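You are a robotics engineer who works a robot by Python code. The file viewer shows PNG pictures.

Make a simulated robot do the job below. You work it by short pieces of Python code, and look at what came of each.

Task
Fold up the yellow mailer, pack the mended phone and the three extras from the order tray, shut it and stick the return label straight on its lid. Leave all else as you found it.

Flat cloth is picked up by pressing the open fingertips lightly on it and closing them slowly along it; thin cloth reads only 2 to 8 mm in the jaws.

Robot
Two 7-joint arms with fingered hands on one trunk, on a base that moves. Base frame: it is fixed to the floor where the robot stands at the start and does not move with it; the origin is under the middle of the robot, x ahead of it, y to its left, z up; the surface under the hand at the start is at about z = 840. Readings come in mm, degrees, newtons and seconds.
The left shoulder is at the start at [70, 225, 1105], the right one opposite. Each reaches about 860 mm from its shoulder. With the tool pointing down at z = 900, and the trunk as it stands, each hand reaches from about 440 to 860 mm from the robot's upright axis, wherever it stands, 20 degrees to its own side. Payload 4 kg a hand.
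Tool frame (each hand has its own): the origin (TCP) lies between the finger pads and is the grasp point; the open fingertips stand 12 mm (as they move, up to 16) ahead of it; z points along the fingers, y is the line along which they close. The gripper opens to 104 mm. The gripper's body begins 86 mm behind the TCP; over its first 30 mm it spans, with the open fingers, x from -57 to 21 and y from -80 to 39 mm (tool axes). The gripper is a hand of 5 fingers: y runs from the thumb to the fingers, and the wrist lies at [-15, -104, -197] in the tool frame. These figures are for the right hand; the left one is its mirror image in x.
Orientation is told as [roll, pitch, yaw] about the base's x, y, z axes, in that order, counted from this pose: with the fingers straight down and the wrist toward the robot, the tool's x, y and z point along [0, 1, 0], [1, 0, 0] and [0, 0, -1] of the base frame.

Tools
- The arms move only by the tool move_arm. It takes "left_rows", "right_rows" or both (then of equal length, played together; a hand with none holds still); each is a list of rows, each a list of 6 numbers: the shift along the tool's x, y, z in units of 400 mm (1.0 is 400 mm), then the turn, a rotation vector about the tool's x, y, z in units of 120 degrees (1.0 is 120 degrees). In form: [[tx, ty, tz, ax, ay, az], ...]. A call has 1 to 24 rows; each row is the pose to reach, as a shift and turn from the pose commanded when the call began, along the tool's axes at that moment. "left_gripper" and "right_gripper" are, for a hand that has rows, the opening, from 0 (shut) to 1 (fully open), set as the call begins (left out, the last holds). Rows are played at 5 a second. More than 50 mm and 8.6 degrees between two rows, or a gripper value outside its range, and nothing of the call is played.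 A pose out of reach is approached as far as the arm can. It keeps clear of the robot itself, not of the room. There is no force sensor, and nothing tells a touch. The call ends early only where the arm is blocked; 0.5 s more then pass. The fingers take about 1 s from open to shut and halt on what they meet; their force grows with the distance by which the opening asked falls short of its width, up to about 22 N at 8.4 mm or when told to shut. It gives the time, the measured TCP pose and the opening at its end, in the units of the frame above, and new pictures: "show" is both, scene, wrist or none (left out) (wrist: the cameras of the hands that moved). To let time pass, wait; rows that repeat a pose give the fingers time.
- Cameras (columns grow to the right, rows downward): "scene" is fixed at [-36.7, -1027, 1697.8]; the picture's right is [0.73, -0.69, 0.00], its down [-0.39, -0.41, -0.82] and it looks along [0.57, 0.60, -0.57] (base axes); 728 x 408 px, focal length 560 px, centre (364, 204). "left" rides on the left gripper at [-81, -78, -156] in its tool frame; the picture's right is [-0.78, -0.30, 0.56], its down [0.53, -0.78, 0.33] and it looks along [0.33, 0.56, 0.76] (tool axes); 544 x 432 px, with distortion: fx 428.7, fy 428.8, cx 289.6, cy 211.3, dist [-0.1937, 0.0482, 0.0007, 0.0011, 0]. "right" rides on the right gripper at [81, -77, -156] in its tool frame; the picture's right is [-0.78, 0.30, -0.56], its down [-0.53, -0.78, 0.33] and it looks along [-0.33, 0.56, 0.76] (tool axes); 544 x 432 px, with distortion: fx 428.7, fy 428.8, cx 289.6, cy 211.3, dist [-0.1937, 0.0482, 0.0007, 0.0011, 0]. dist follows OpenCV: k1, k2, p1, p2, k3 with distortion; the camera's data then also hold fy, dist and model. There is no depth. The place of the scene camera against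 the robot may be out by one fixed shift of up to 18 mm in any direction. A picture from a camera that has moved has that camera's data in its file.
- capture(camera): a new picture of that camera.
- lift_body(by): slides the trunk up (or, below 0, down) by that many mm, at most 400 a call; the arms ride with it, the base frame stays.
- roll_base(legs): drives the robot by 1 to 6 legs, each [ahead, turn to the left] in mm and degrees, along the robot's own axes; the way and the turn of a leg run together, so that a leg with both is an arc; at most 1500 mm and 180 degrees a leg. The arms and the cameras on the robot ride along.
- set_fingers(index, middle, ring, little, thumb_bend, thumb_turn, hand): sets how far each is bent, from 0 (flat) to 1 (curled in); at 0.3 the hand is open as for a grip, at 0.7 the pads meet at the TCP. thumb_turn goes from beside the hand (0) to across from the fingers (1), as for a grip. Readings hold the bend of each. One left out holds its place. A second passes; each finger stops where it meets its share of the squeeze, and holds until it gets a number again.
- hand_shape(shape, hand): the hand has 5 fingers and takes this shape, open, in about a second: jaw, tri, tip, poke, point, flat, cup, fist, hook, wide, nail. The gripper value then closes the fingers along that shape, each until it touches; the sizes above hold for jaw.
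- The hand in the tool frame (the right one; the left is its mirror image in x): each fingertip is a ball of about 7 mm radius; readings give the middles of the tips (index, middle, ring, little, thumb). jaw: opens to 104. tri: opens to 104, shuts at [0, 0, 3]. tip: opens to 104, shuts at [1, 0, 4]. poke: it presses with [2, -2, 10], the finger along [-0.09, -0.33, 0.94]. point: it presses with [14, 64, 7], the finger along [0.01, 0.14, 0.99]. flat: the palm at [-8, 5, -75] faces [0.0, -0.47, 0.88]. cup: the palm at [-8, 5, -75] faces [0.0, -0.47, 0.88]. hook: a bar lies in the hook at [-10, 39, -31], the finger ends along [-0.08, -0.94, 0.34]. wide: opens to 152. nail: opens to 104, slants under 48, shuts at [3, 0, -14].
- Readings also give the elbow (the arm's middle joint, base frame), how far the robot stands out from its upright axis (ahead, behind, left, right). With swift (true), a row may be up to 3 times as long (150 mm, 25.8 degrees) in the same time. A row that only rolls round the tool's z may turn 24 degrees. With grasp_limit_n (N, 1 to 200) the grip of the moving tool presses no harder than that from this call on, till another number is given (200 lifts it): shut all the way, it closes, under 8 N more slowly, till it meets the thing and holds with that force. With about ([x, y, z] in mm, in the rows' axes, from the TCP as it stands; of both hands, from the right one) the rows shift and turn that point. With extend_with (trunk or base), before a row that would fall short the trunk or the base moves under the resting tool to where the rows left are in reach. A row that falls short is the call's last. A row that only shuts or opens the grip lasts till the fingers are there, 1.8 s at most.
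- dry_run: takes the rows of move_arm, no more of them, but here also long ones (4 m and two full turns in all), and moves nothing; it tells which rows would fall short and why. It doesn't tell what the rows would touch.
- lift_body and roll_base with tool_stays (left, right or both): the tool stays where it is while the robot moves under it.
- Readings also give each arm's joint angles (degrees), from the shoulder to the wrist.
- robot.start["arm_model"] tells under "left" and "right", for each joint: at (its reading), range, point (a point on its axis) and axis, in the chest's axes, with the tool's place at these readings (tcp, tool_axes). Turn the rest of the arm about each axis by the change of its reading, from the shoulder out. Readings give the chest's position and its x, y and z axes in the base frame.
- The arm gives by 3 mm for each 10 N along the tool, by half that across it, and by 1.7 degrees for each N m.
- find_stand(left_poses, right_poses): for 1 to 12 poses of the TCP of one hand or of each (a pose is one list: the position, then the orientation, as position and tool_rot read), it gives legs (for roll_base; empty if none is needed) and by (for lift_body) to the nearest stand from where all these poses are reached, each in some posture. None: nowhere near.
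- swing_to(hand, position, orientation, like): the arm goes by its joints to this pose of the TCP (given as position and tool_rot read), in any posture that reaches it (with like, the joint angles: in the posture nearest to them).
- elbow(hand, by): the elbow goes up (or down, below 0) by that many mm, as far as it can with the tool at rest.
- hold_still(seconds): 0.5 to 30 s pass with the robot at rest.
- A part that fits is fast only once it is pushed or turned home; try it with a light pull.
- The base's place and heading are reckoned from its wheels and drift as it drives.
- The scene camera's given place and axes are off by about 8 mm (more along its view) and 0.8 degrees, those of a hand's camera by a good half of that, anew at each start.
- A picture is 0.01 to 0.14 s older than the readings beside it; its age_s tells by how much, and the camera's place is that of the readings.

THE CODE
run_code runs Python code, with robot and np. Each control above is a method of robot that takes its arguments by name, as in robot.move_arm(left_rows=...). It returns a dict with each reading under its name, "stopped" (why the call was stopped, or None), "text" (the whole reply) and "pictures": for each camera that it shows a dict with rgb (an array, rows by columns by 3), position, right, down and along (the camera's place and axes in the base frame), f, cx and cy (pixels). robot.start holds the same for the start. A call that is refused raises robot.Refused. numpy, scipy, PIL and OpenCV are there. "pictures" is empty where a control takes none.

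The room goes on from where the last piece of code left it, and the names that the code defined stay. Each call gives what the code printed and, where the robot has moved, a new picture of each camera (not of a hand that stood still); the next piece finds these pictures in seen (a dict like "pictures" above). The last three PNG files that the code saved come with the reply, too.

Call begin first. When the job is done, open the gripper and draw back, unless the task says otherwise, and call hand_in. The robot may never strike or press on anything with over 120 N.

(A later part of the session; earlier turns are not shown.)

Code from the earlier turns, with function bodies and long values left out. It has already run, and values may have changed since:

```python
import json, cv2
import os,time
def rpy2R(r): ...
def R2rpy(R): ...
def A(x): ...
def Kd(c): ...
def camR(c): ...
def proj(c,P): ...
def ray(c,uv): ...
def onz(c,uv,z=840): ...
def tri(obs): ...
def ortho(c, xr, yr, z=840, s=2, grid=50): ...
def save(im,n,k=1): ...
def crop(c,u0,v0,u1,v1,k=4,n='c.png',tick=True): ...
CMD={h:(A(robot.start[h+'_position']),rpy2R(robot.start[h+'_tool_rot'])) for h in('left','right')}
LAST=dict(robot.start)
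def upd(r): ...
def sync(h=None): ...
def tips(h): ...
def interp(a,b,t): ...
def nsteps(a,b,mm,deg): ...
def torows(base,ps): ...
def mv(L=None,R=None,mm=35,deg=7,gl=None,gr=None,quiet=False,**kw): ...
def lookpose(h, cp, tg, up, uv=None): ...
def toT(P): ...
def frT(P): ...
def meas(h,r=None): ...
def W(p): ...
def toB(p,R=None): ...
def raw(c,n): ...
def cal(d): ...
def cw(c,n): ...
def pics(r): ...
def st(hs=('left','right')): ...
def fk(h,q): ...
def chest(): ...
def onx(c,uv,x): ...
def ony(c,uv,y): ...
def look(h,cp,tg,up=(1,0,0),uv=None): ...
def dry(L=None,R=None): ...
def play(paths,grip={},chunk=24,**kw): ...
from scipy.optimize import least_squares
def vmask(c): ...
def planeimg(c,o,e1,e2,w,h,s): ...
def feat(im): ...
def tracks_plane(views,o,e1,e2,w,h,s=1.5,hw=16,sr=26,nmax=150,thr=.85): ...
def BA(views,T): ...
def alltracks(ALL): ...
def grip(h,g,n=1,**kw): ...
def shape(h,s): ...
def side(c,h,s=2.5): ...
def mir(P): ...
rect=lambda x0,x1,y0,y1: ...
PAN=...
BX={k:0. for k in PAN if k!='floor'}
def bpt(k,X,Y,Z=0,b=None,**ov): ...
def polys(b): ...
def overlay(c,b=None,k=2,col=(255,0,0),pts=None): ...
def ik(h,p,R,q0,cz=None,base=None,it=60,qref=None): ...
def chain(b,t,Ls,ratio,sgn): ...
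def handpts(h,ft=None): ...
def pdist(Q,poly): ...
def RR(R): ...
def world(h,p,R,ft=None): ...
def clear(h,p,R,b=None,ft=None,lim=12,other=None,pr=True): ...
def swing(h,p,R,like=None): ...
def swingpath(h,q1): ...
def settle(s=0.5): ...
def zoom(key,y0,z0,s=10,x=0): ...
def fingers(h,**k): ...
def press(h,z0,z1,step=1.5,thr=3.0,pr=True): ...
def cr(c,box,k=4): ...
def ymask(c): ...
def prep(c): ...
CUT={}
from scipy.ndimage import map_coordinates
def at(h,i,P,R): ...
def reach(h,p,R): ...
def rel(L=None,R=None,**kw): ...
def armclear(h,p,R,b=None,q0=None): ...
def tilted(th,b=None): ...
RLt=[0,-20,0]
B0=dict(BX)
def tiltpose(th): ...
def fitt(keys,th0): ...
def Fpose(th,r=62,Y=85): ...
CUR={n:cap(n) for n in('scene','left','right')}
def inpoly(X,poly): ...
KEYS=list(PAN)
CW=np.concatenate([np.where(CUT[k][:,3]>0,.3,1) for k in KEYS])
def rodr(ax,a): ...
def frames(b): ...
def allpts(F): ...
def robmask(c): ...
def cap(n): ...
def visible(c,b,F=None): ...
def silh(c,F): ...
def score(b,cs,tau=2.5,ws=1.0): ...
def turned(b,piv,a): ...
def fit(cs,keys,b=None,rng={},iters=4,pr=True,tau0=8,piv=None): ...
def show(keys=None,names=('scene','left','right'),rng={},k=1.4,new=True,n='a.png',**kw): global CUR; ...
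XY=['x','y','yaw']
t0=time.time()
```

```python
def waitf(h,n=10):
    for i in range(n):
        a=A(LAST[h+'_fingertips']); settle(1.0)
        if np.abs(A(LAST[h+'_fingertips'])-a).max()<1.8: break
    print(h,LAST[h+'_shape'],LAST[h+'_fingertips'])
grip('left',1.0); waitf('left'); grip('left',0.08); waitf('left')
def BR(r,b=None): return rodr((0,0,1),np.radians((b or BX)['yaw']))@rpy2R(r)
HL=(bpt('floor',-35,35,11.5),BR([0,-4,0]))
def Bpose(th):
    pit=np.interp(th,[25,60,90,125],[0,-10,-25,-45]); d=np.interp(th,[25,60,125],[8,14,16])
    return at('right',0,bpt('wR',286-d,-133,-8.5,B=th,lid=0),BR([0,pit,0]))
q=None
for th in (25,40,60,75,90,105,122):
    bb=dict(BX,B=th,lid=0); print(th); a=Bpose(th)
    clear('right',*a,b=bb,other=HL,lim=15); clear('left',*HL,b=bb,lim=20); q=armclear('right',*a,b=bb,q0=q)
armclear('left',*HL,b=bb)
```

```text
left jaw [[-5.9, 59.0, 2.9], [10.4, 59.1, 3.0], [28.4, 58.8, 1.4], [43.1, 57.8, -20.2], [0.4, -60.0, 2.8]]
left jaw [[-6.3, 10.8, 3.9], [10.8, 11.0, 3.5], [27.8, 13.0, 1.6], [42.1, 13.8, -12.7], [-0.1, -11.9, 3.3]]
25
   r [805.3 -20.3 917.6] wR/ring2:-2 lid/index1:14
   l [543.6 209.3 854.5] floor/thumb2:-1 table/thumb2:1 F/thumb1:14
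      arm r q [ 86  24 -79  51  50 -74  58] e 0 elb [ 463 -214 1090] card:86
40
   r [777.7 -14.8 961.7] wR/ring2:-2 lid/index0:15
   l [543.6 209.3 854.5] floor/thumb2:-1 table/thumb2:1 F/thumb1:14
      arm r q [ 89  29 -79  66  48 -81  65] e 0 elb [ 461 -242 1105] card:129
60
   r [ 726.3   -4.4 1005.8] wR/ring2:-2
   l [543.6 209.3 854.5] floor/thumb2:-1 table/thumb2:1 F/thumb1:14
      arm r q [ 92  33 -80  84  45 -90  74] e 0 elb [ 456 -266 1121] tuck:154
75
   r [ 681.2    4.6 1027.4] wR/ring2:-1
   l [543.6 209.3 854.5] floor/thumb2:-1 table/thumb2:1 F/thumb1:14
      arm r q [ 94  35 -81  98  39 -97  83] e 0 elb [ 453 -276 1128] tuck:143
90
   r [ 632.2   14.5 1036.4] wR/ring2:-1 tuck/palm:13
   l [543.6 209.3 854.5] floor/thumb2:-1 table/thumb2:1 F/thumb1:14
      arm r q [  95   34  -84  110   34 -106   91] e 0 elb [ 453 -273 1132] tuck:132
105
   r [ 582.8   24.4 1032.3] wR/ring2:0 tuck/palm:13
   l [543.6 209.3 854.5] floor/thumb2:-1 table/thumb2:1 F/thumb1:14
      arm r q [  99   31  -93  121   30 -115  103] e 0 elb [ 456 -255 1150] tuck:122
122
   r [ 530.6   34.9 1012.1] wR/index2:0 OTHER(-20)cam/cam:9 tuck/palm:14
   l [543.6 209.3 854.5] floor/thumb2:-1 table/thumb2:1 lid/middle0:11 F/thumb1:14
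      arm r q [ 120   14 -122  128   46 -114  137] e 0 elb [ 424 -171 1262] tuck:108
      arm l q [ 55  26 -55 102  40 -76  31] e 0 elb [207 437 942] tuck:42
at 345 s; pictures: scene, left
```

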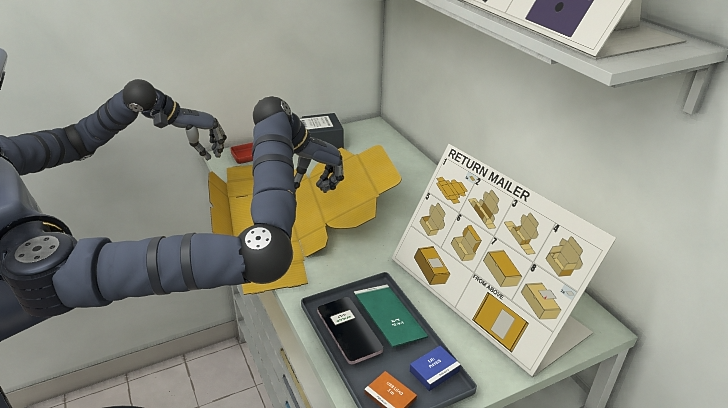

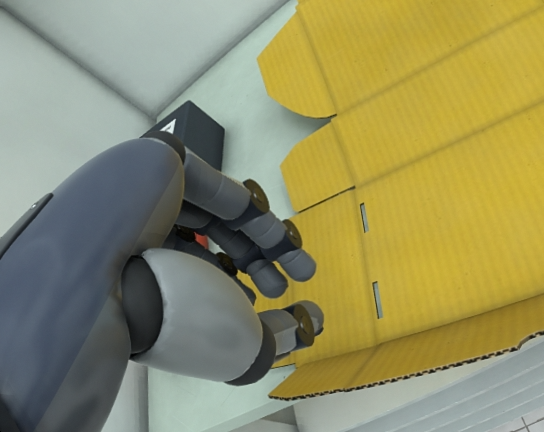

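```python
def lift(by):
    z0=LAST['chest position'][2]; r=upd(robot.lift_body(by=by,tool_stays='both')); print(r['stopped'],LAST['chest position']); sync(); st()
lift(100)
HL=(bpt('floor',-35,50,11.5),BR([0,-2,-12]))
def Bpose(th):
    pit=np.interp(th,[25,60,90,125],[0,-10,-22,-38]); d=np.interp(th,[25,60,125],[8,14,16])
    return at('right',0,bpt('wR',286-d,-131,-8.5,B=th,lid=0),BR([0,pit,4]))
q=None
for th in (25,60,90,105,122):
    bb=dict(BX,B=th,lid=0); print(th); a=Bpose(th)
    clear('right',*a,b=bb,other=HL,lim=25); clear('left',*HL,b=bb,lim=20); q=armclear('right',*a,b=bb,q0=q)
armclear('left',*HL,b=bb)
mv(L=[(HL[0]+[0,0,110],HL[1]),(HL[0]+[0,0,8],HL[1])],mm=20)
press('left',855,843,step=2,thr=7); print(tips('left'))
```

```text
None [0.5, 0.1, 1204.4]
L [490.6 269.5 999.3] [  0. -10.   0.] w 7.8 err [0. 0. 0.] [0. 0. 0.] q [ 51  38 -49 120  36 -82  43] elb [ 152.  485. 1047.]
R [ 661.2  -29.8 1030.1] [-0.2  0.2  0.3] w 52.6 err [0. 0. 0.] [0. 0. 0.] q [ 85  44 -79  98  53 -85  69] elb [ 433. -327. 1186.]
25
   r [806.1 -18.1 917.6] wR/index1:-1 lid/index1:11 tuck/index0:15
   l [546.6 224.  854.5] floor/thumb2:-1 table/thumb2:2 F/thumb1:15
      arm r q [ 78  23 -82  48  49 -63  58] e 0 elb [ 457 -211 1143] card:82
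60
   r [ 727.2   -2.2 1005.8] wR/ring2:0 lid/index0:13 tuck/index0:13
   l [546.6 224.  854.5] floor/thumb2:-1 table/thumb2:2 F/thumb1:15
      arm r q [ 83  35 -84  86  39 -80  78] e 0 elb [ 451 -278 1174] tuck:154
90
   r [ 633.    16.7 1036.2] wR/index2:0 tuck/palm:12 lid/index2:16
   l [546.6 224.  854.5] floor/thumb2:-1 table/thumb2:2 F/thumb1:15
      arm r q [ 84  37 -88 111  27 -98  94] e 0 elb [ 449 -287 1178] tuck:129
105
   r [ 583.7   26.6 1031.9] wR/index2:0 tuck/palm:14 lid/index2:16
   l [546.6 224.  854.5] floor/thumb2:-1 table/thumb2:2 F/thumb1:15
      arm r q [  83   33  -92  120   18 -109  101] e 0 elb [ 453 -270 1169] tuck:118
122
   r [ 531.5   37.1 1011.6] wR/index2:0 lid/index2:16 tuck/palm:16
   l [546.6 224.  854.5] floor/thumb2:-1 table/thumb2:2 lid/ring0:6 wL/little0:13 F/thumb1:15
      arm r q [ 100   20 -120  126   28 -115  131] e 0 elb [ 460 -195 1251] tuck:106
      arm l q [ 50  29 -61  91  48 -59  12] e 0 elb [ 185  441 1022] tuck:30
L [546.3 222.9 861.2] [ -0.1  -2.  -23.3] w 7.8 err [-0.3 -1.1 -1.3] [-0.1  0.   0.1] q [ 49  28 -58  91  47 -60  11] elb [ 184.  436. 1020.]
855.0:0.3 853.0:2.8 851.0:4.6 849.0:6.0 847.0:8.8 
L [545.9 224.1 855.8] [ -0.1  -2.3 -23.3] w 10.0 err [-0.6  0.1  8.8] [-0.2 -0.2  0.1] q [ 48  28 -58  90  47 -60  11] elb [ 183.  436. 1016.]
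[[553.5 214.  852.3]
 [560.4 229.6 852.7]
 [566.9 246.2 855.2]
 [574.8 257.5 869. ]
 [535.5 228.9 854. ]]
at 356 s; pictures: scene, left
```

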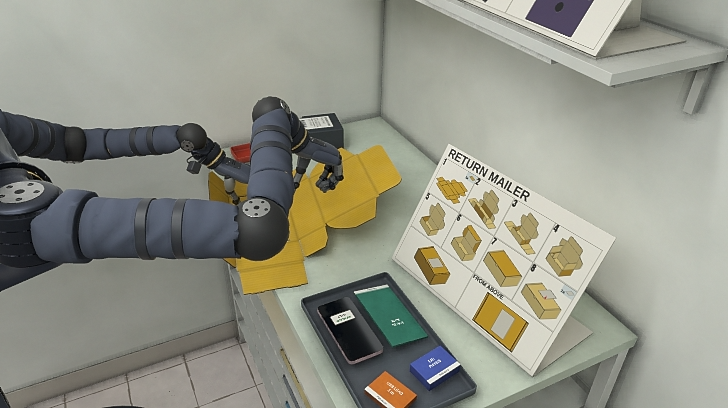

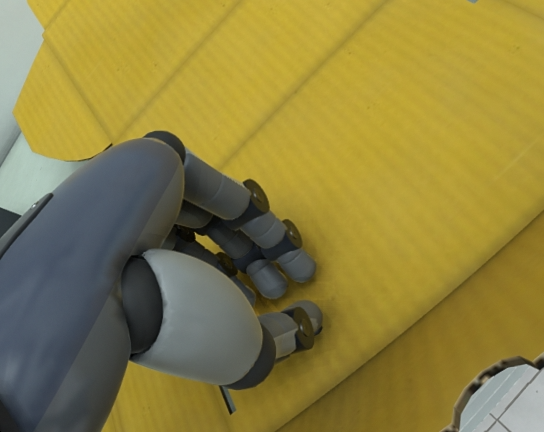

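```python
R25=BR([0,0,4])
w0=at('right',0,bpt('wR',308,-131,40),R25); w1=at('right',0,bpt('wR',308,-131,-14),R25); w2=at('right',0,bpt('wR',280,-131,-12),R25)
for a in (w0,w1,w2): clear('right',*a,lim=30); armclear('right',*a)
mv(R=w0,mm=25); mv(R=w1,mm=10); 
show(names=('scene','right'))
```

```text
r [813.5 -19.6 973.3] 
      arm r q [ 83  22 -80  47  51 -67  54] e 0 elb [ 460 -208 1171] card:94
   r [835.4 -24.  924.2] wR/thumb2:6 tuck/index0:14 lid/index2:19 card/little0:26
      arm r q [ 80  16 -80  30  52 -57  48] e 0 elb [ 456 -170 1152] card:60
   r [809.6 -18.8 914.4] wR/index1:2 lid/index1:11 tuck/index0:15
      arm r q [ 78  22 -82  45  49 -61  57] e 0 elb [ 456 -204 1144] card:78
R [813.2 -18.9 973. ] [ 0.2 -0.2 -7.7] w 52.5 err [-0.3  0.7 -0.3] [ 0.2 -0.2 -0.3] q [ 82  22 -79  47  50 -67  54] elb [ 460. -206. 1167.]
R [835.  -26.1 925.3] [ 0.2 -0.2 -7.7] w 52.5 err [-0.4 -2.1  1.1] [ 0.2 -0.2 -0.3] q [ 79  16 -78  32  50 -58  48] elb [ 458. -171. 1151.]
at 360 s; pictures: scene, right, left, a.png
```

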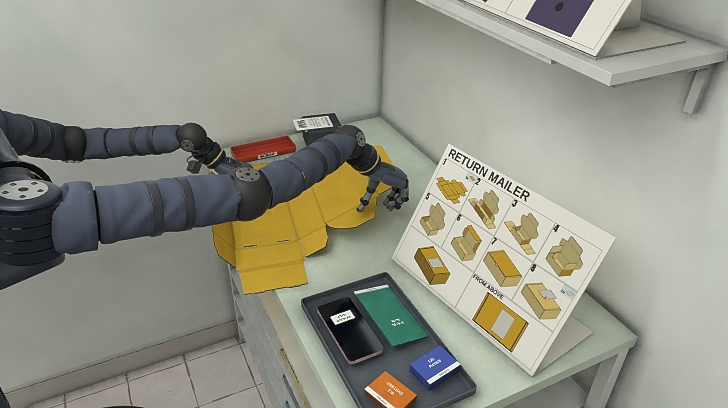

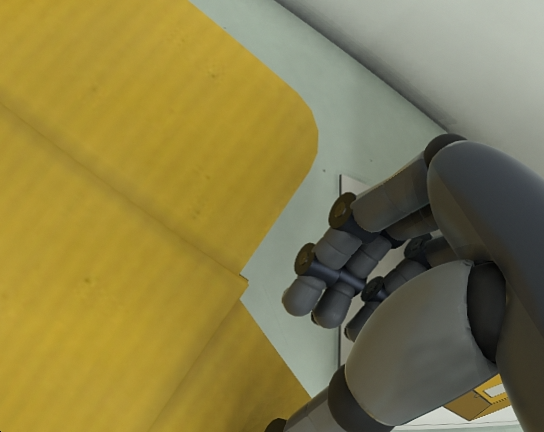

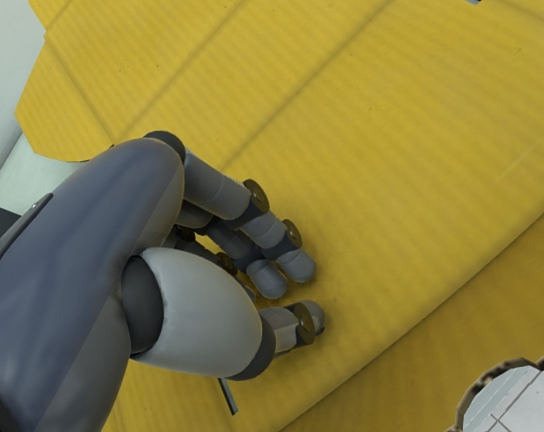

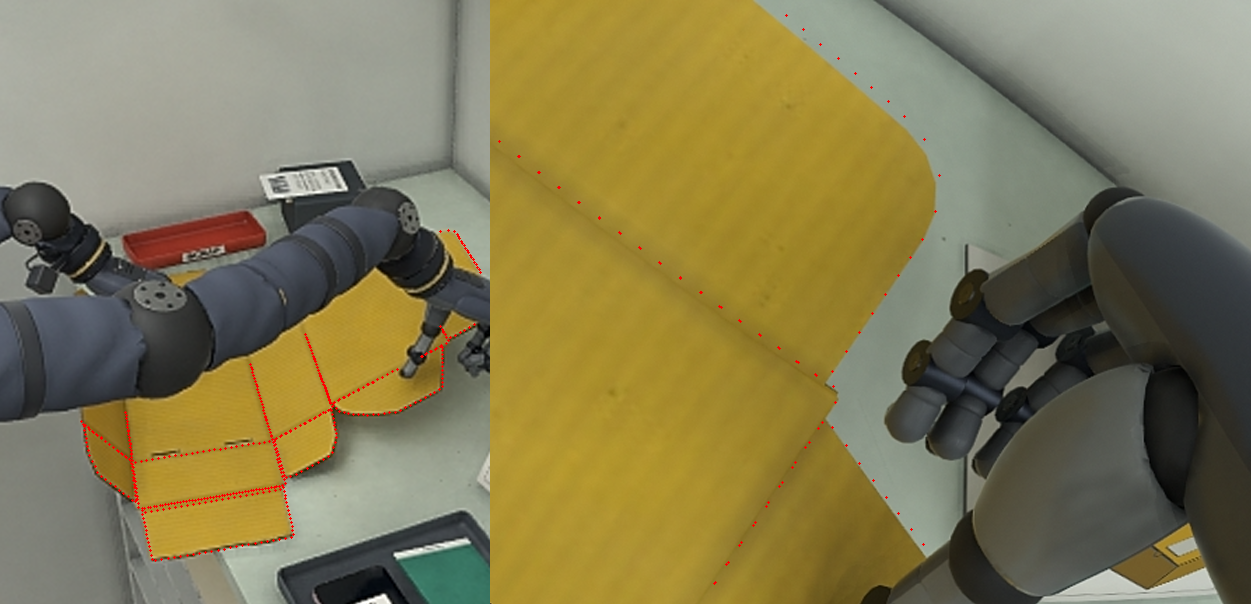

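```python
mv(R=at('right',0,bpt('wR',278,-131,-14),R25),mm=6,quiet=True)
def Bpose(th):
    pit=np.interp(th,[25,60,90,125],[0,-8,-20,-36]); d=np.interp(th,[25,45,60,125],[9,15,19,24])
    return at('right',0,bpt('wR',286-d,-131,-8.5,B=th,lid=0),BR([0,pit,4]))
mv(R=[Bpose(t) for t in np.arange(26,70.1,2)],mm=10); settle()
BX.update(B=64,lid=8)
show(XY+['B','lid','wR'],rng={'B':(50,72),'lid':(0,25)})
```

```text
R [ 697.1    2.4 1017.3] [  0.5 -12.4  -7.9] w 51.3 err [ 1.3 -1.7  1.1] [ 0.4 -0.5 -0.4] q [ 84  36 -84  94  36 -86  83] elb [ 449. -286. 1173.]
fit {'x': 569.8, 'y': 168.1, 'yaw': -11.7, 'B': 64.6, 'lid': 6.8, 'wR': 4.1}
at 367 s; pictures: scene, right, a.png
```

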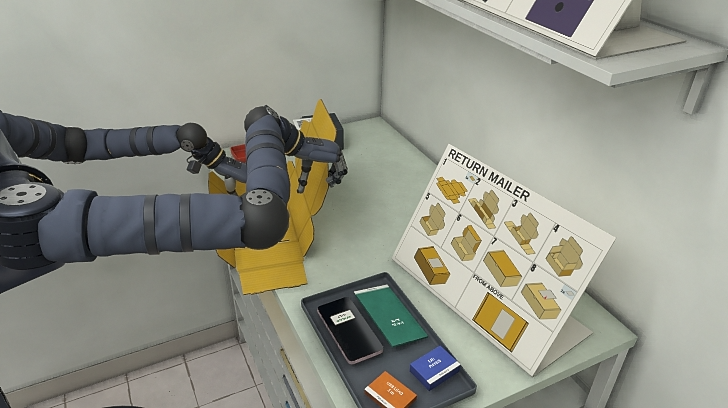

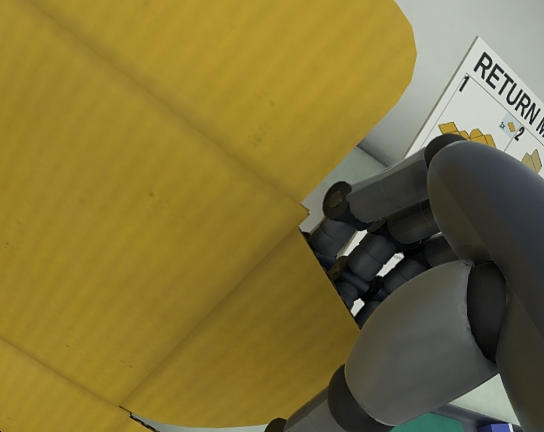

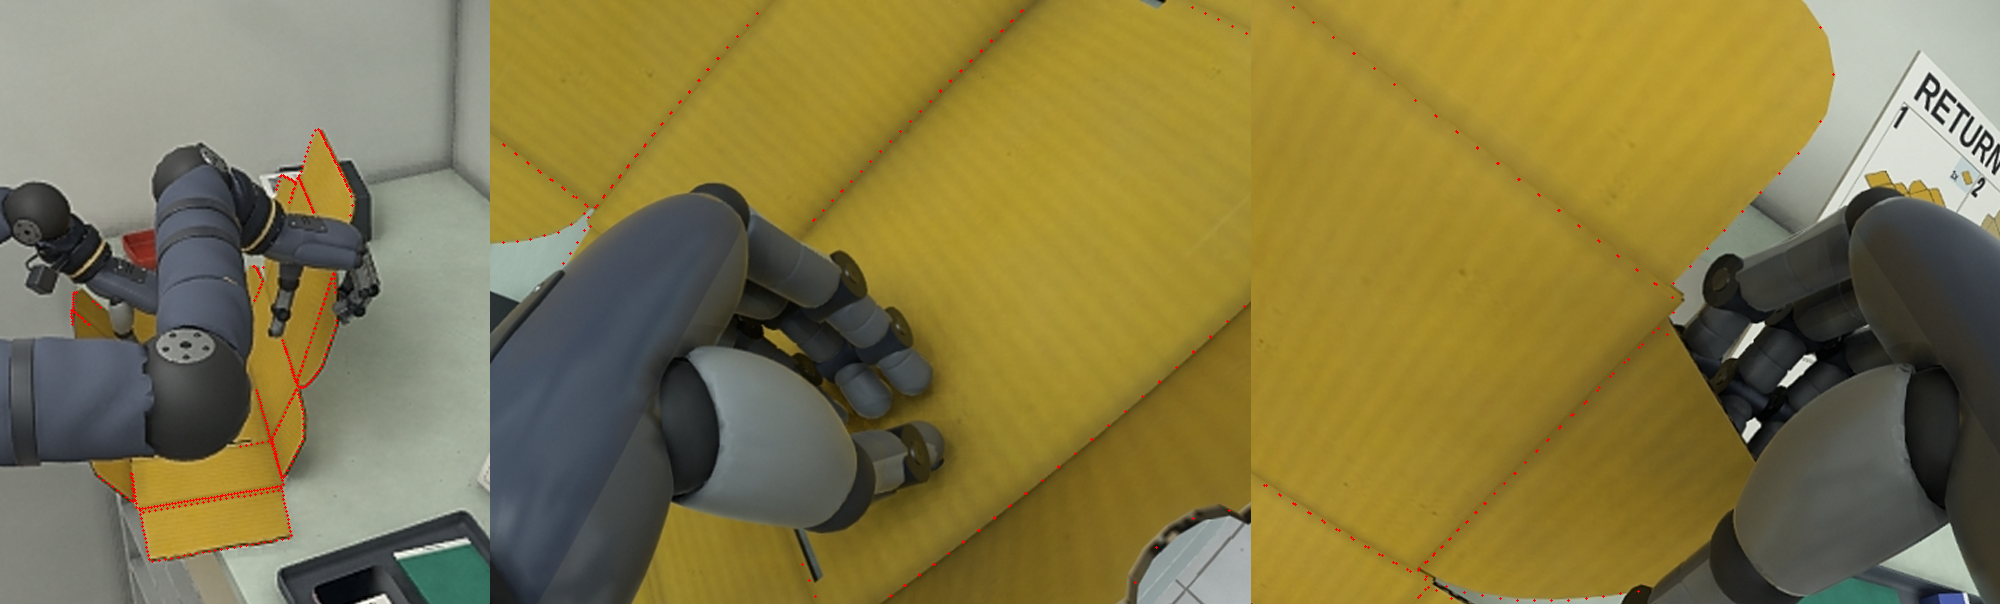

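```python
mv(R=[Bpose(t) for t in np.arange(72,114.1,2)],mm=10); settle()
BX.update(B=107,lid=10)
show(XY+['B','lid','wR'],rng={'B':(95,115),'lid':(0,25)})
clear('left',*meas('left'),lim=40,other=meas('right'))
```

```text
R [ 551.    29.9 1013.7] [  0.4 -31.1  -7.9] w 54.7 err [-0.5 -0.4  0.7] [ 0.3 -0.2 -0. ] q [  81   30  -96  124   14 -115  106] elb [ 455. -255. 1152.]
fit {'x': 570.3, 'y': 168.7, 'yaw': -11.6, 'B': 111.8, 'lid': 6.8, 'wR': 6.5}
   l [545.9 223.6 856.9] floor/thumb2:2 table/thumb2:4 F/thumb1:16 lid/ring0:21 wL/little0:27 oL/little2:31 OTHER(-20)cam/cam:32 B/middle0:38
at 372 s; pictures: scene, right, left, a.png
```

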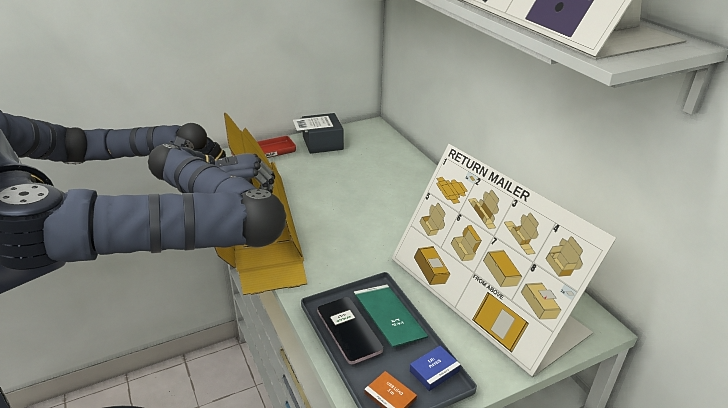

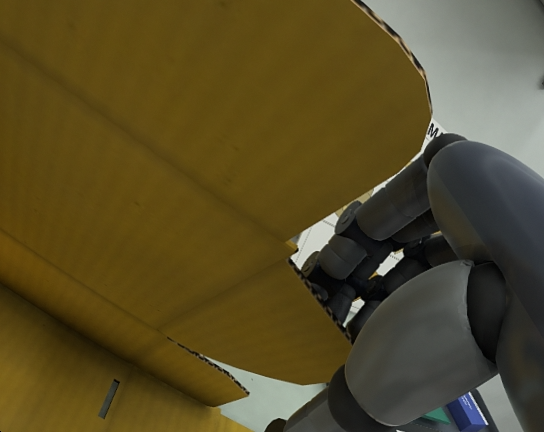

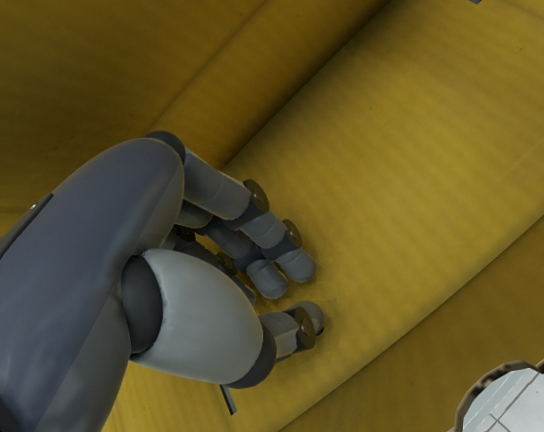

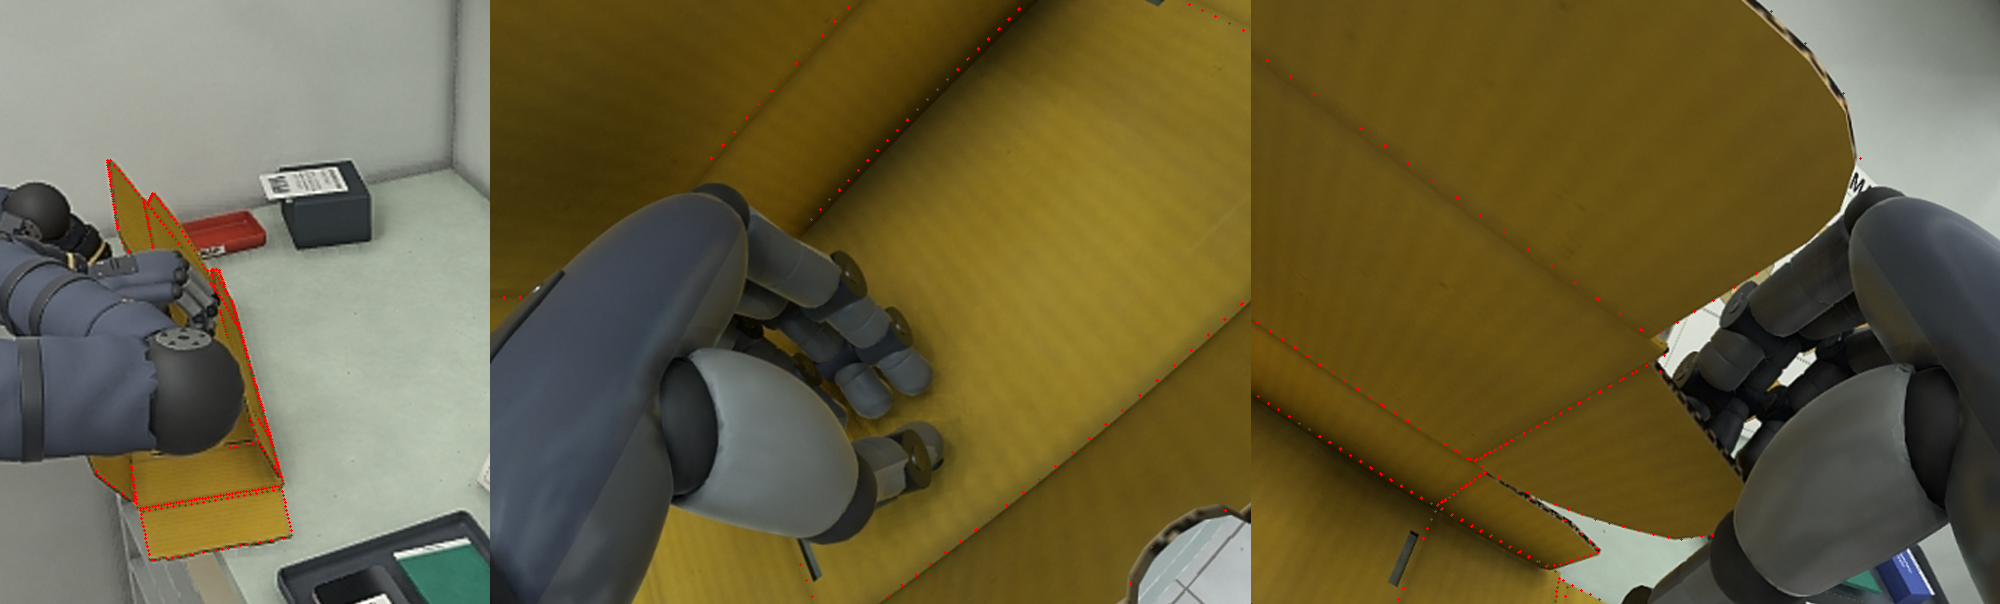

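```python
def Bpose2(th,yaw):
    pit=np.interp(th,[25,60,90,125],[0,-8,-20,-36]); d=np.interp(th,[25,45,60,125],[9,15,19,24])
    return at('right',0,bpt('wR',286-d,-131,-8.5,B=th,lid=0,wR=0),BR([0,pit,yaw]))
mv(R=[Bpose2(116,8),Bpose2(118,12),Bpose2(120,15)],mm=8); settle(1)
BX.update(B=118); show(['B','lid','wR'],n='b.png',names=('scene','right'))
mv(R=[Bpose2(t,np.interp(t,[100,120],[4,15])) for t in np.arange(118,77,-2)],mm=10); settle(1)
BX.update(B=88,lid=0,wR=0); show(XY+['B','lid','wR'],rng={'B':(75,100)})
```

```text
R [ 544.8   38.6 1008.3] [  0.5 -34.    2.8] w 48.4 err [-0.9 -0.3  0.3] [ 0.4 -0.3 -0.3] q [  81   35 -100  129    7 -106  103] elb [ 452. -280. 1152.]
fit {'B': 115.5, 'lid': 3.7, 'wR': 12.7}
R [ 667.4    7.6 1024.3] [  0.1 -15.2  -8. ] w 53.3 err [-0.4 -1.  -0.6] [ 0.1 -0.  -0.4] q [ 85  37 -86 102  34 -90  88] elb [ 449. -292. 1178.]
fit {'x': 569.1, 'y': 166.1, 'yaw': -11.8, 'B': 81.6, 'lid': -1.0, 'wR': 1.7}
at 380 s; pictures: scene, right, b.png, a.png
```

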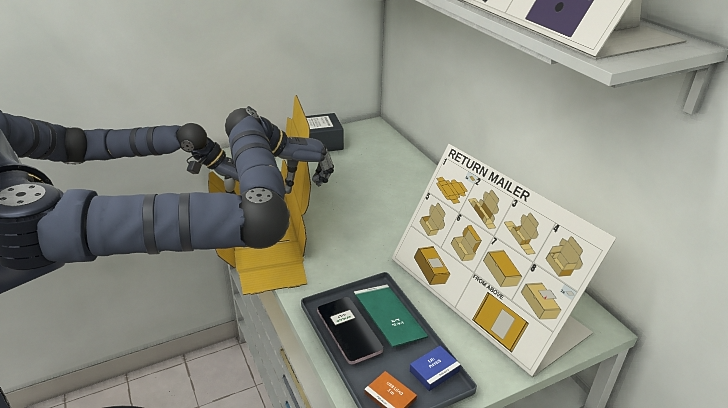

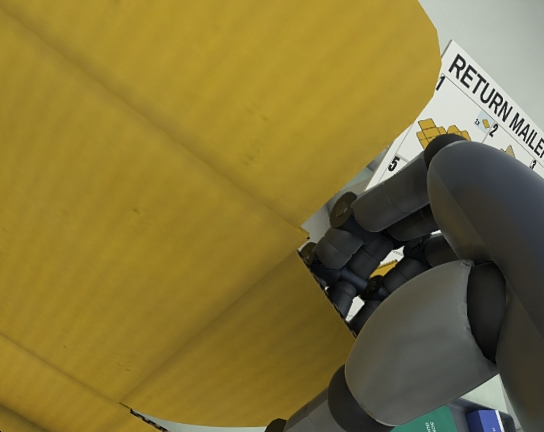

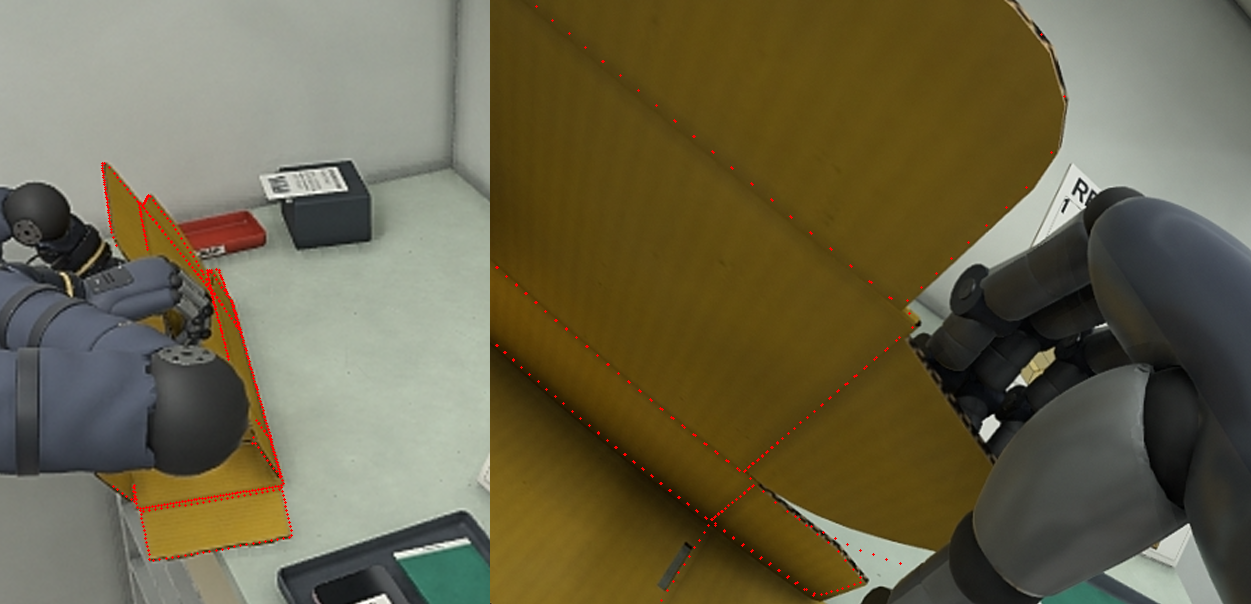

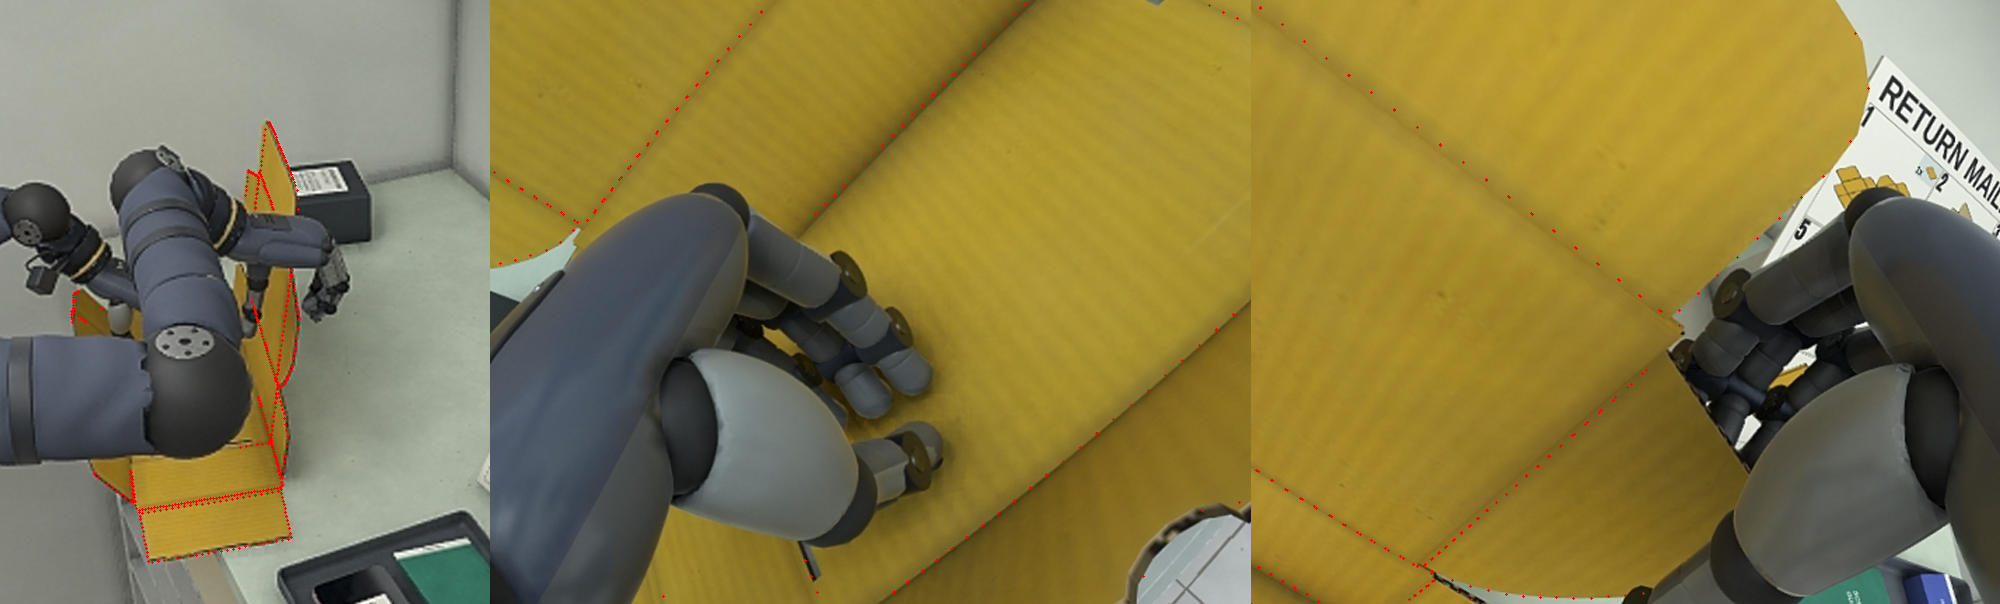

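```python
BX.update(x=570.3,y=168,yaw=-11.6)
mv(R=[Bpose2(t,np.interp(t,[100,120],[4,13])) for t in np.arange(80,126.1,2)],mm=10); settle(1)
BX.update(B=120,lid=6,wR=6); show(['B','lid','wR'],n='b.png',rng={'B':(112,126)})
```

```text
R [525.4  38.3 997.6] [  0.3 -36.2   1.1] w 52.9 err [ 0.2 -1.5  0.7] [ 0.2 -0.2 -0.1] q [  80   31 -103  130    3 -112  107] elb [ 454. -258. 1143.]
fit {'B': 122.4, 'lid': 2.3, 'wR': 2.9}
at 387 s; pictures: scene, right, left, b.png
```

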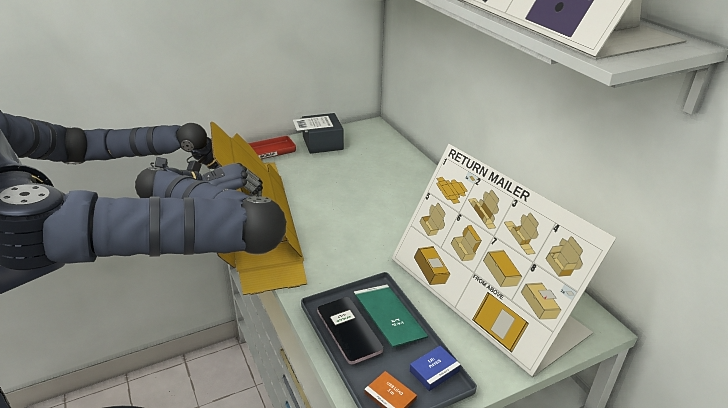

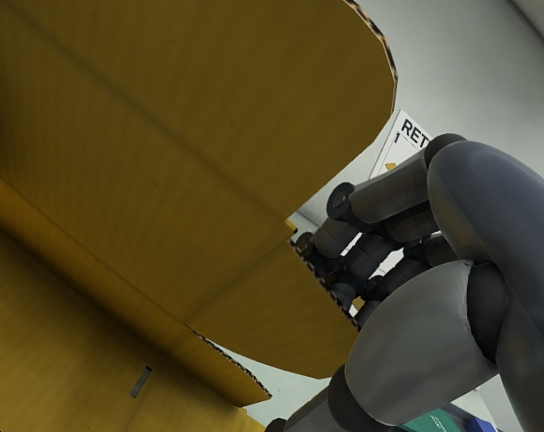

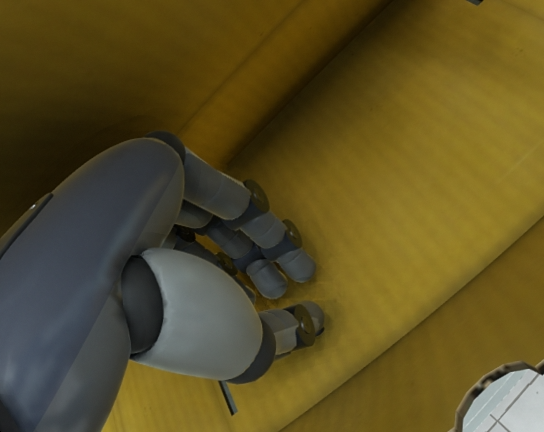

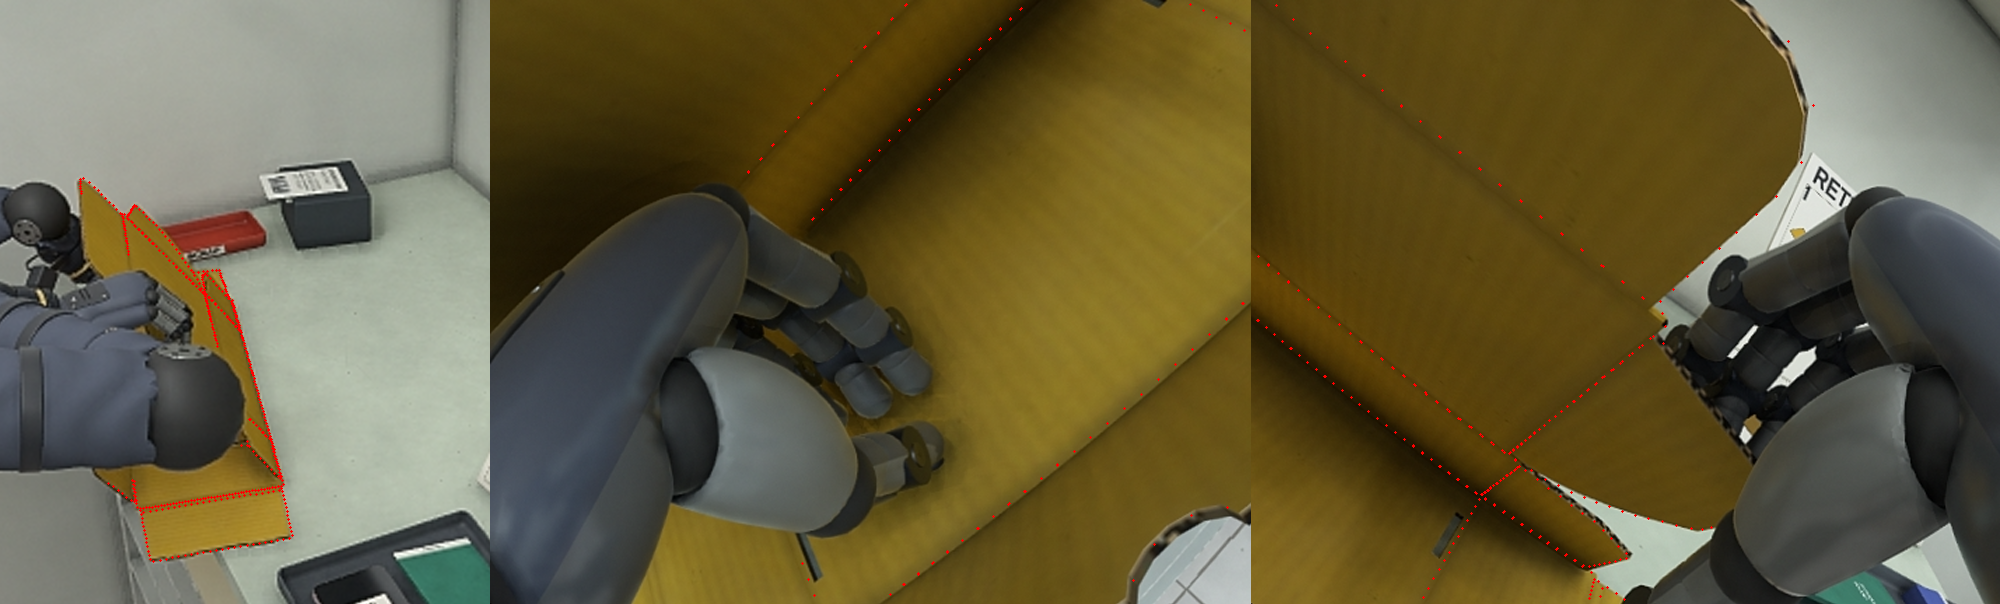

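```python
mv(R=[Bpose2(t,np.interp(t,[100,120],[4,13])) for t in np.arange(124,83,-2)],mm=10,quiet=True); settle(1)
p=CMD['right'][0]+BR([0,0,0])@A([-25,0,-30]); mv(R=(p,None),mm=8,quiet=True)
p=CMD['right'][0]+BR([0,0,0])@A([-70,0,-10]); mv(R=(p,None),mm=15); settle(1)
BX.update(B=89,lid=0,wR=0); show(XY+['B','lid','wR','F'],rng={'B':(80,100)})
```

```text
R [ 627.1  -82.9 1066.8] [  0.5 -17.8  -8. ] w 52.2 err [-0.9 -1.6  0.5] [ 0.4 -0.3 -0.2] q [ 87  54 -83 120  36 -93  86] elb [ 408. -379. 1194.]
fit {'x': 569.8, 'y': 168.5, 'yaw': -11.6, 'B': 91.6, 'lid': 0.1, 'wR': 3.3, 'F': 54.9}
at 396 s; pictures: scene, right, a.png
```

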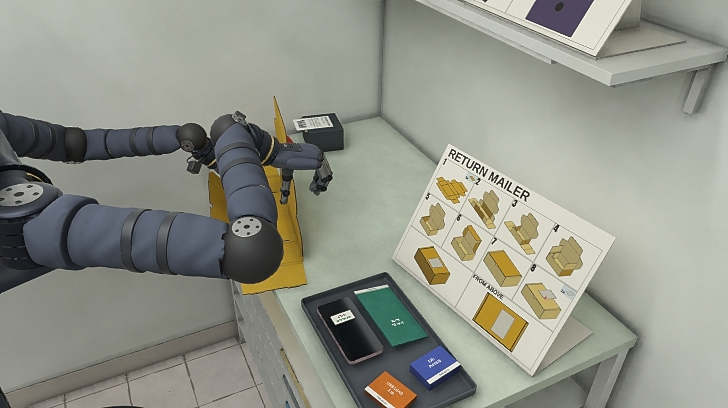

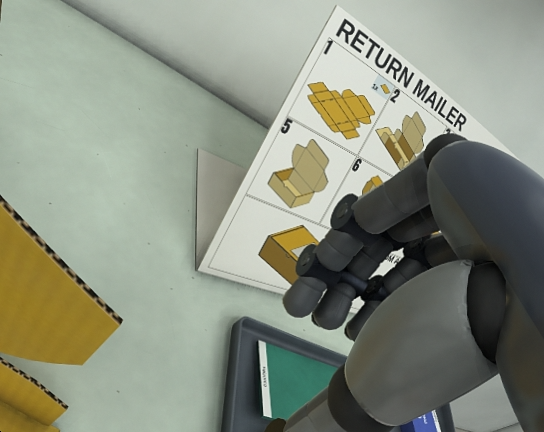

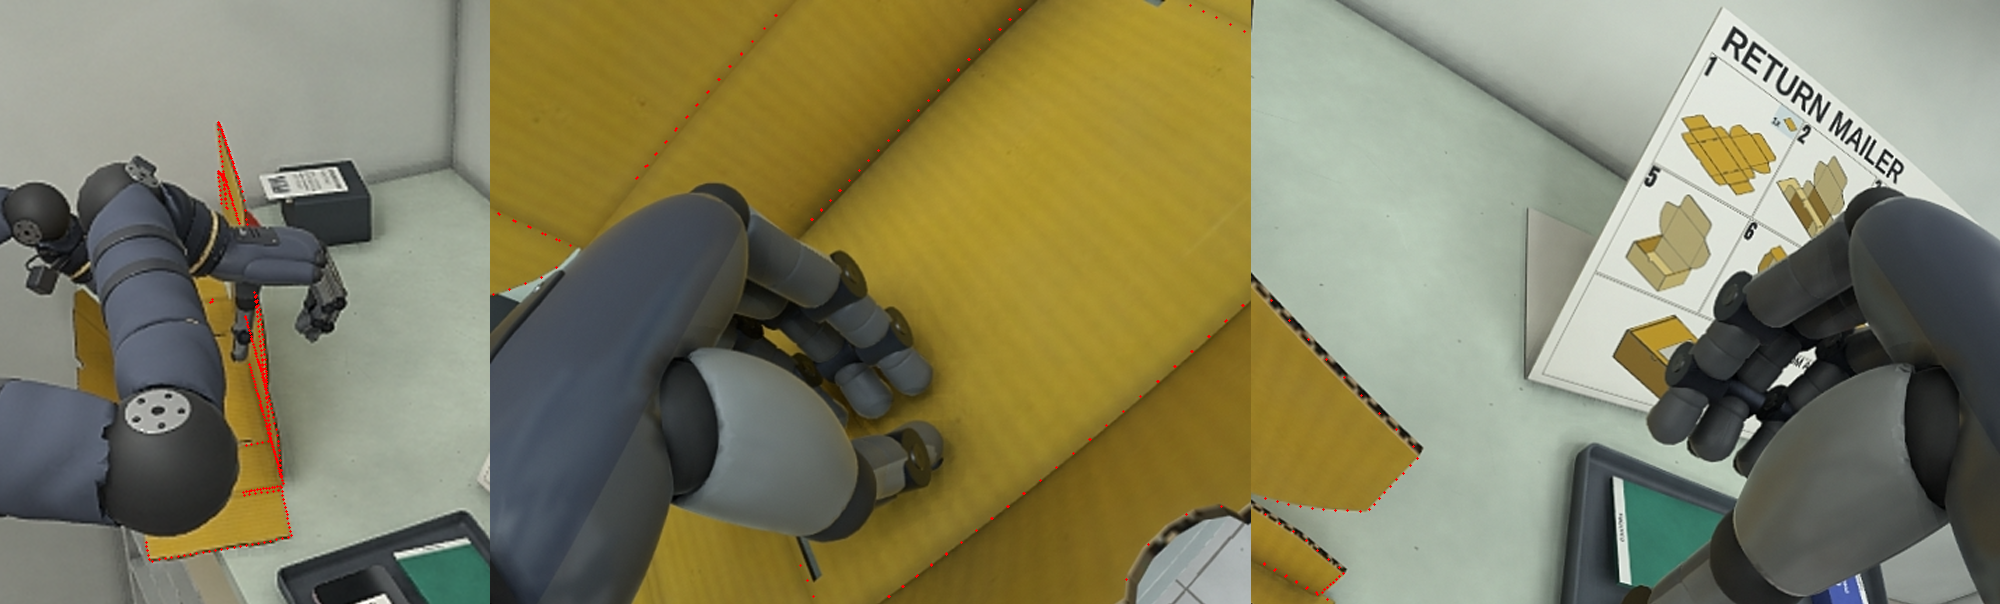

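```python
BX.update(wR=1,lid=0)
mv(R=([500,-90,1040],[0,-20,15]),quiet=True)
shape('right','point'); waitf('right')
HL=(bpt('floor',5,30,11.5),BR([0,0,-62]))
def Fpose(th,Y=0,r=60,off=9):
    pit=np.interp(th,[50,90,125],[-52,-42,-30])
    return at('right',0,bpt('F',-77-r,Y,-off,F=th),BR([0,pit,38]))
q=None
for th in (55,75,90,105,122):
    bb=dict(BX,F=th); print(th); a=Fpose(th,-10)
    clear('right',*a,b=bb,other=HL,lim=20); clear('left',*HL,b=bb,lim=20); q=armclear('right',*a,b=bb,q0=q)
armclear('left',*HL,b=bb)
```

```text
right point [[13.7, 63.3, -0.4], [-10.1, -7.4, -57.8], [-24.5, -10.3, -63.4], [-37.2, -10.0, -67.4], [16.9, 30.6, -26.8]]
55
   r [421.9 152.7 837.7] F/index1:-2
   l [580.8 196.9 854.5] floor/thumb2:-1 table/thumb2:2 lid/little0:6 B/little0:9
      arm r q [  48   19 -114  107  -48  -95  107] e 0 elb [ 377 -212  986] eFR:107
75
   r [435.4 147.4 853. ] F/index2:1
   l [580.8 196.9 854.5] floor/thumb2:-1 table/thumb2:2 lid/little0:6 B/little0:9
      arm r q [  51   21 -110  112  -40  -92  104] e 0 elb [ 390 -225 1003] eFR:115
90
   r [447.8 143.  860.3] F/index2:1
   l [580.8 196.9 854.5] floor/thumb2:-1 table/thumb2:2 lid/little0:6 B/little0:9
      arm r q [  53   24 -108  114  -34  -90  102] e 0 elb [ 398 -234 1015] eFR:122
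105
   r [460.  138.2 865. ] F/index2:1
   l [580.8 196.9 854.5] floor/thumb2:-1 table/thumb2:2 lid/little0:6 B/little0:9
      arm r q [  55   26 -105  116  -26  -87  100] e 0 elb [ 406 -243 1029] eFR:130
122
   r [473.7 133.1 865.7] F/index2:1
   l [580.8 196.9 854.5] floor/thumb2:-1 table/thumb2:2 F/thumb0:4 lid/little0:6 B/little0:9
      arm r q [  58   28 -103  117  -17  -83   97] e 0 elb [ 414 -251 1043] eFR:140
      arm l q [ 63  13 -62  53  89 -70 -63] e 0 elb [ 264  374 1066] wL:56
at 402 s; pictures: scene, right
```

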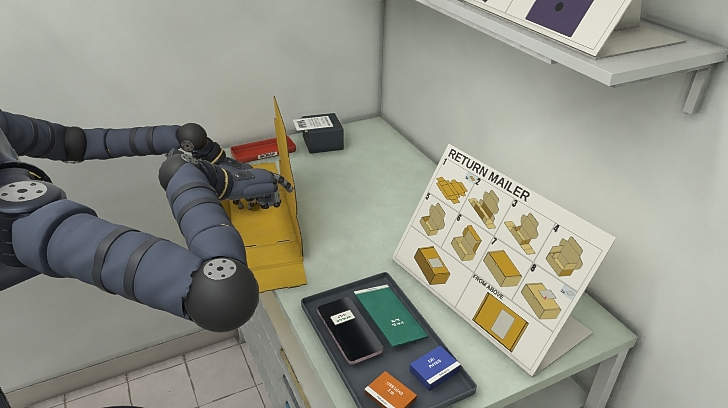

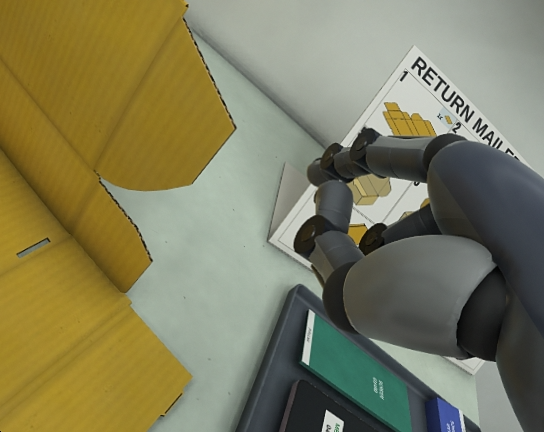

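```python
def chk(h,wps,b=None,other='meas',start=None,skip=(),arm=True):
    cur=start or CMD[h]; worst={}; o='left' if h=='right' else 'right'; q=LAST[h+'_joint angles']; emax=0; ev=-1e9
    for w in wps:
        w=(A(w[0]),cur[1] if w[1] is None else RR(w[1])); n=nsteps(cur,w,15,6)
        for i in range(1,n+1):
            p,R=interp(cur,w,i/n)
            for d,k,m in clear(h,p,R,b=b,other=CMD[o] if other=='meas' else other,lim=15,pr=False):
                if k not in skip and (k not in worst or d<worst[k][0]): worst[k]=(d,m,p.round())
            if arm:
                q,e,el=ik(h,p,R,q); emax=max(emax,e); ev=max(ev,el[1]); wr=p+R@A([15 if h=='left' else -15,-104,-197]); Q=wr+(el-wr)*np.linspace(0,1,20)[:,None]
                for k,(Rk,t) in frames(b or BX).items():
                    d=(pdist((Q-t)@Rk,PAN[k][3])-46).min()
                    if d<15 and ('arm'+k not in worst or d<worst['arm'+k][0]): worst['arm'+k]=(d,'forearm',p.round())
        cur=w
    print('chk',h[0],' | '.join(f'{k}/{v[1]}:{v[0]:.0f}@{v[2].astype(int)}' for k,v in sorted(worst.items(),key=lambda x:x[1][0])),'ikerr',round(emax),'elbv',round(ev) if arm else '', 'q',A(q).round().astype(int))
for yw in(-62,-75,-88):
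    HL=(bpt('floor',3,35,11.5),BR([0,0,yw])); clear('left',*HL,b=dict(BX,F=122),lim=20); armclear('left',*HL)
HL=(bpt('floor',3,35,11.5),BR([0,0,-75]))
wl=[(CMD['left'][0]+[0,0,25],None),(HL[0]+[0,0,15],HL[1])]
chk('left',wl)
a=Fpose(52,-10,off=30); wr=[([430,60,980],BR([0,-35,38])),(a[0]+[-25,0,50],a[1]),a]
chk('right',wr,other=HL)
```

```text
l [579.8 202.2 854.5] floor/thumb2:-1 table/thumb2:2 F/thumb0:2 lid/little0:8 B/little0:11
      arm l q [ 63  14 -62  53  89 -71 -63] e 0 elb [ 263  377 1066] wL:58
   l [579.8 202.2 854.5] floor/thumb2:-1 table/thumb2:2 lid/little0:9 F/thumb0:9 B/little0:11
      arm l q [ 66   8 -63  41  94 -78 -80] e 0 elb [ 282  351 1081] wL:35
   l [579.8 202.2 854.5] floor/thumb2:-1 table/thumb2:2 wL/ball:4 lid/ball:12 B/little0:14 F/thumb0:16 tuck/ball:16
      arm l q [ 71   0 -64  23  96 -87 -99] e 0 elb [ 306  307 1106] wL:11
chk l floor/thumb2:4@[547 224 860] | table/thumb2:6@[547 224 860] | lid/little0:8@[580 202 870] | B/little0:13@[580 202 870] ikerr 0 elbv 437 q [ 66   8 -59  43  91 -81 -78]
chk r  ikerr 32 elbv -257 q [ -2  14 -60 103 -83 -51  89]
at 402 s; pictures: none, as the robot has not moved
```

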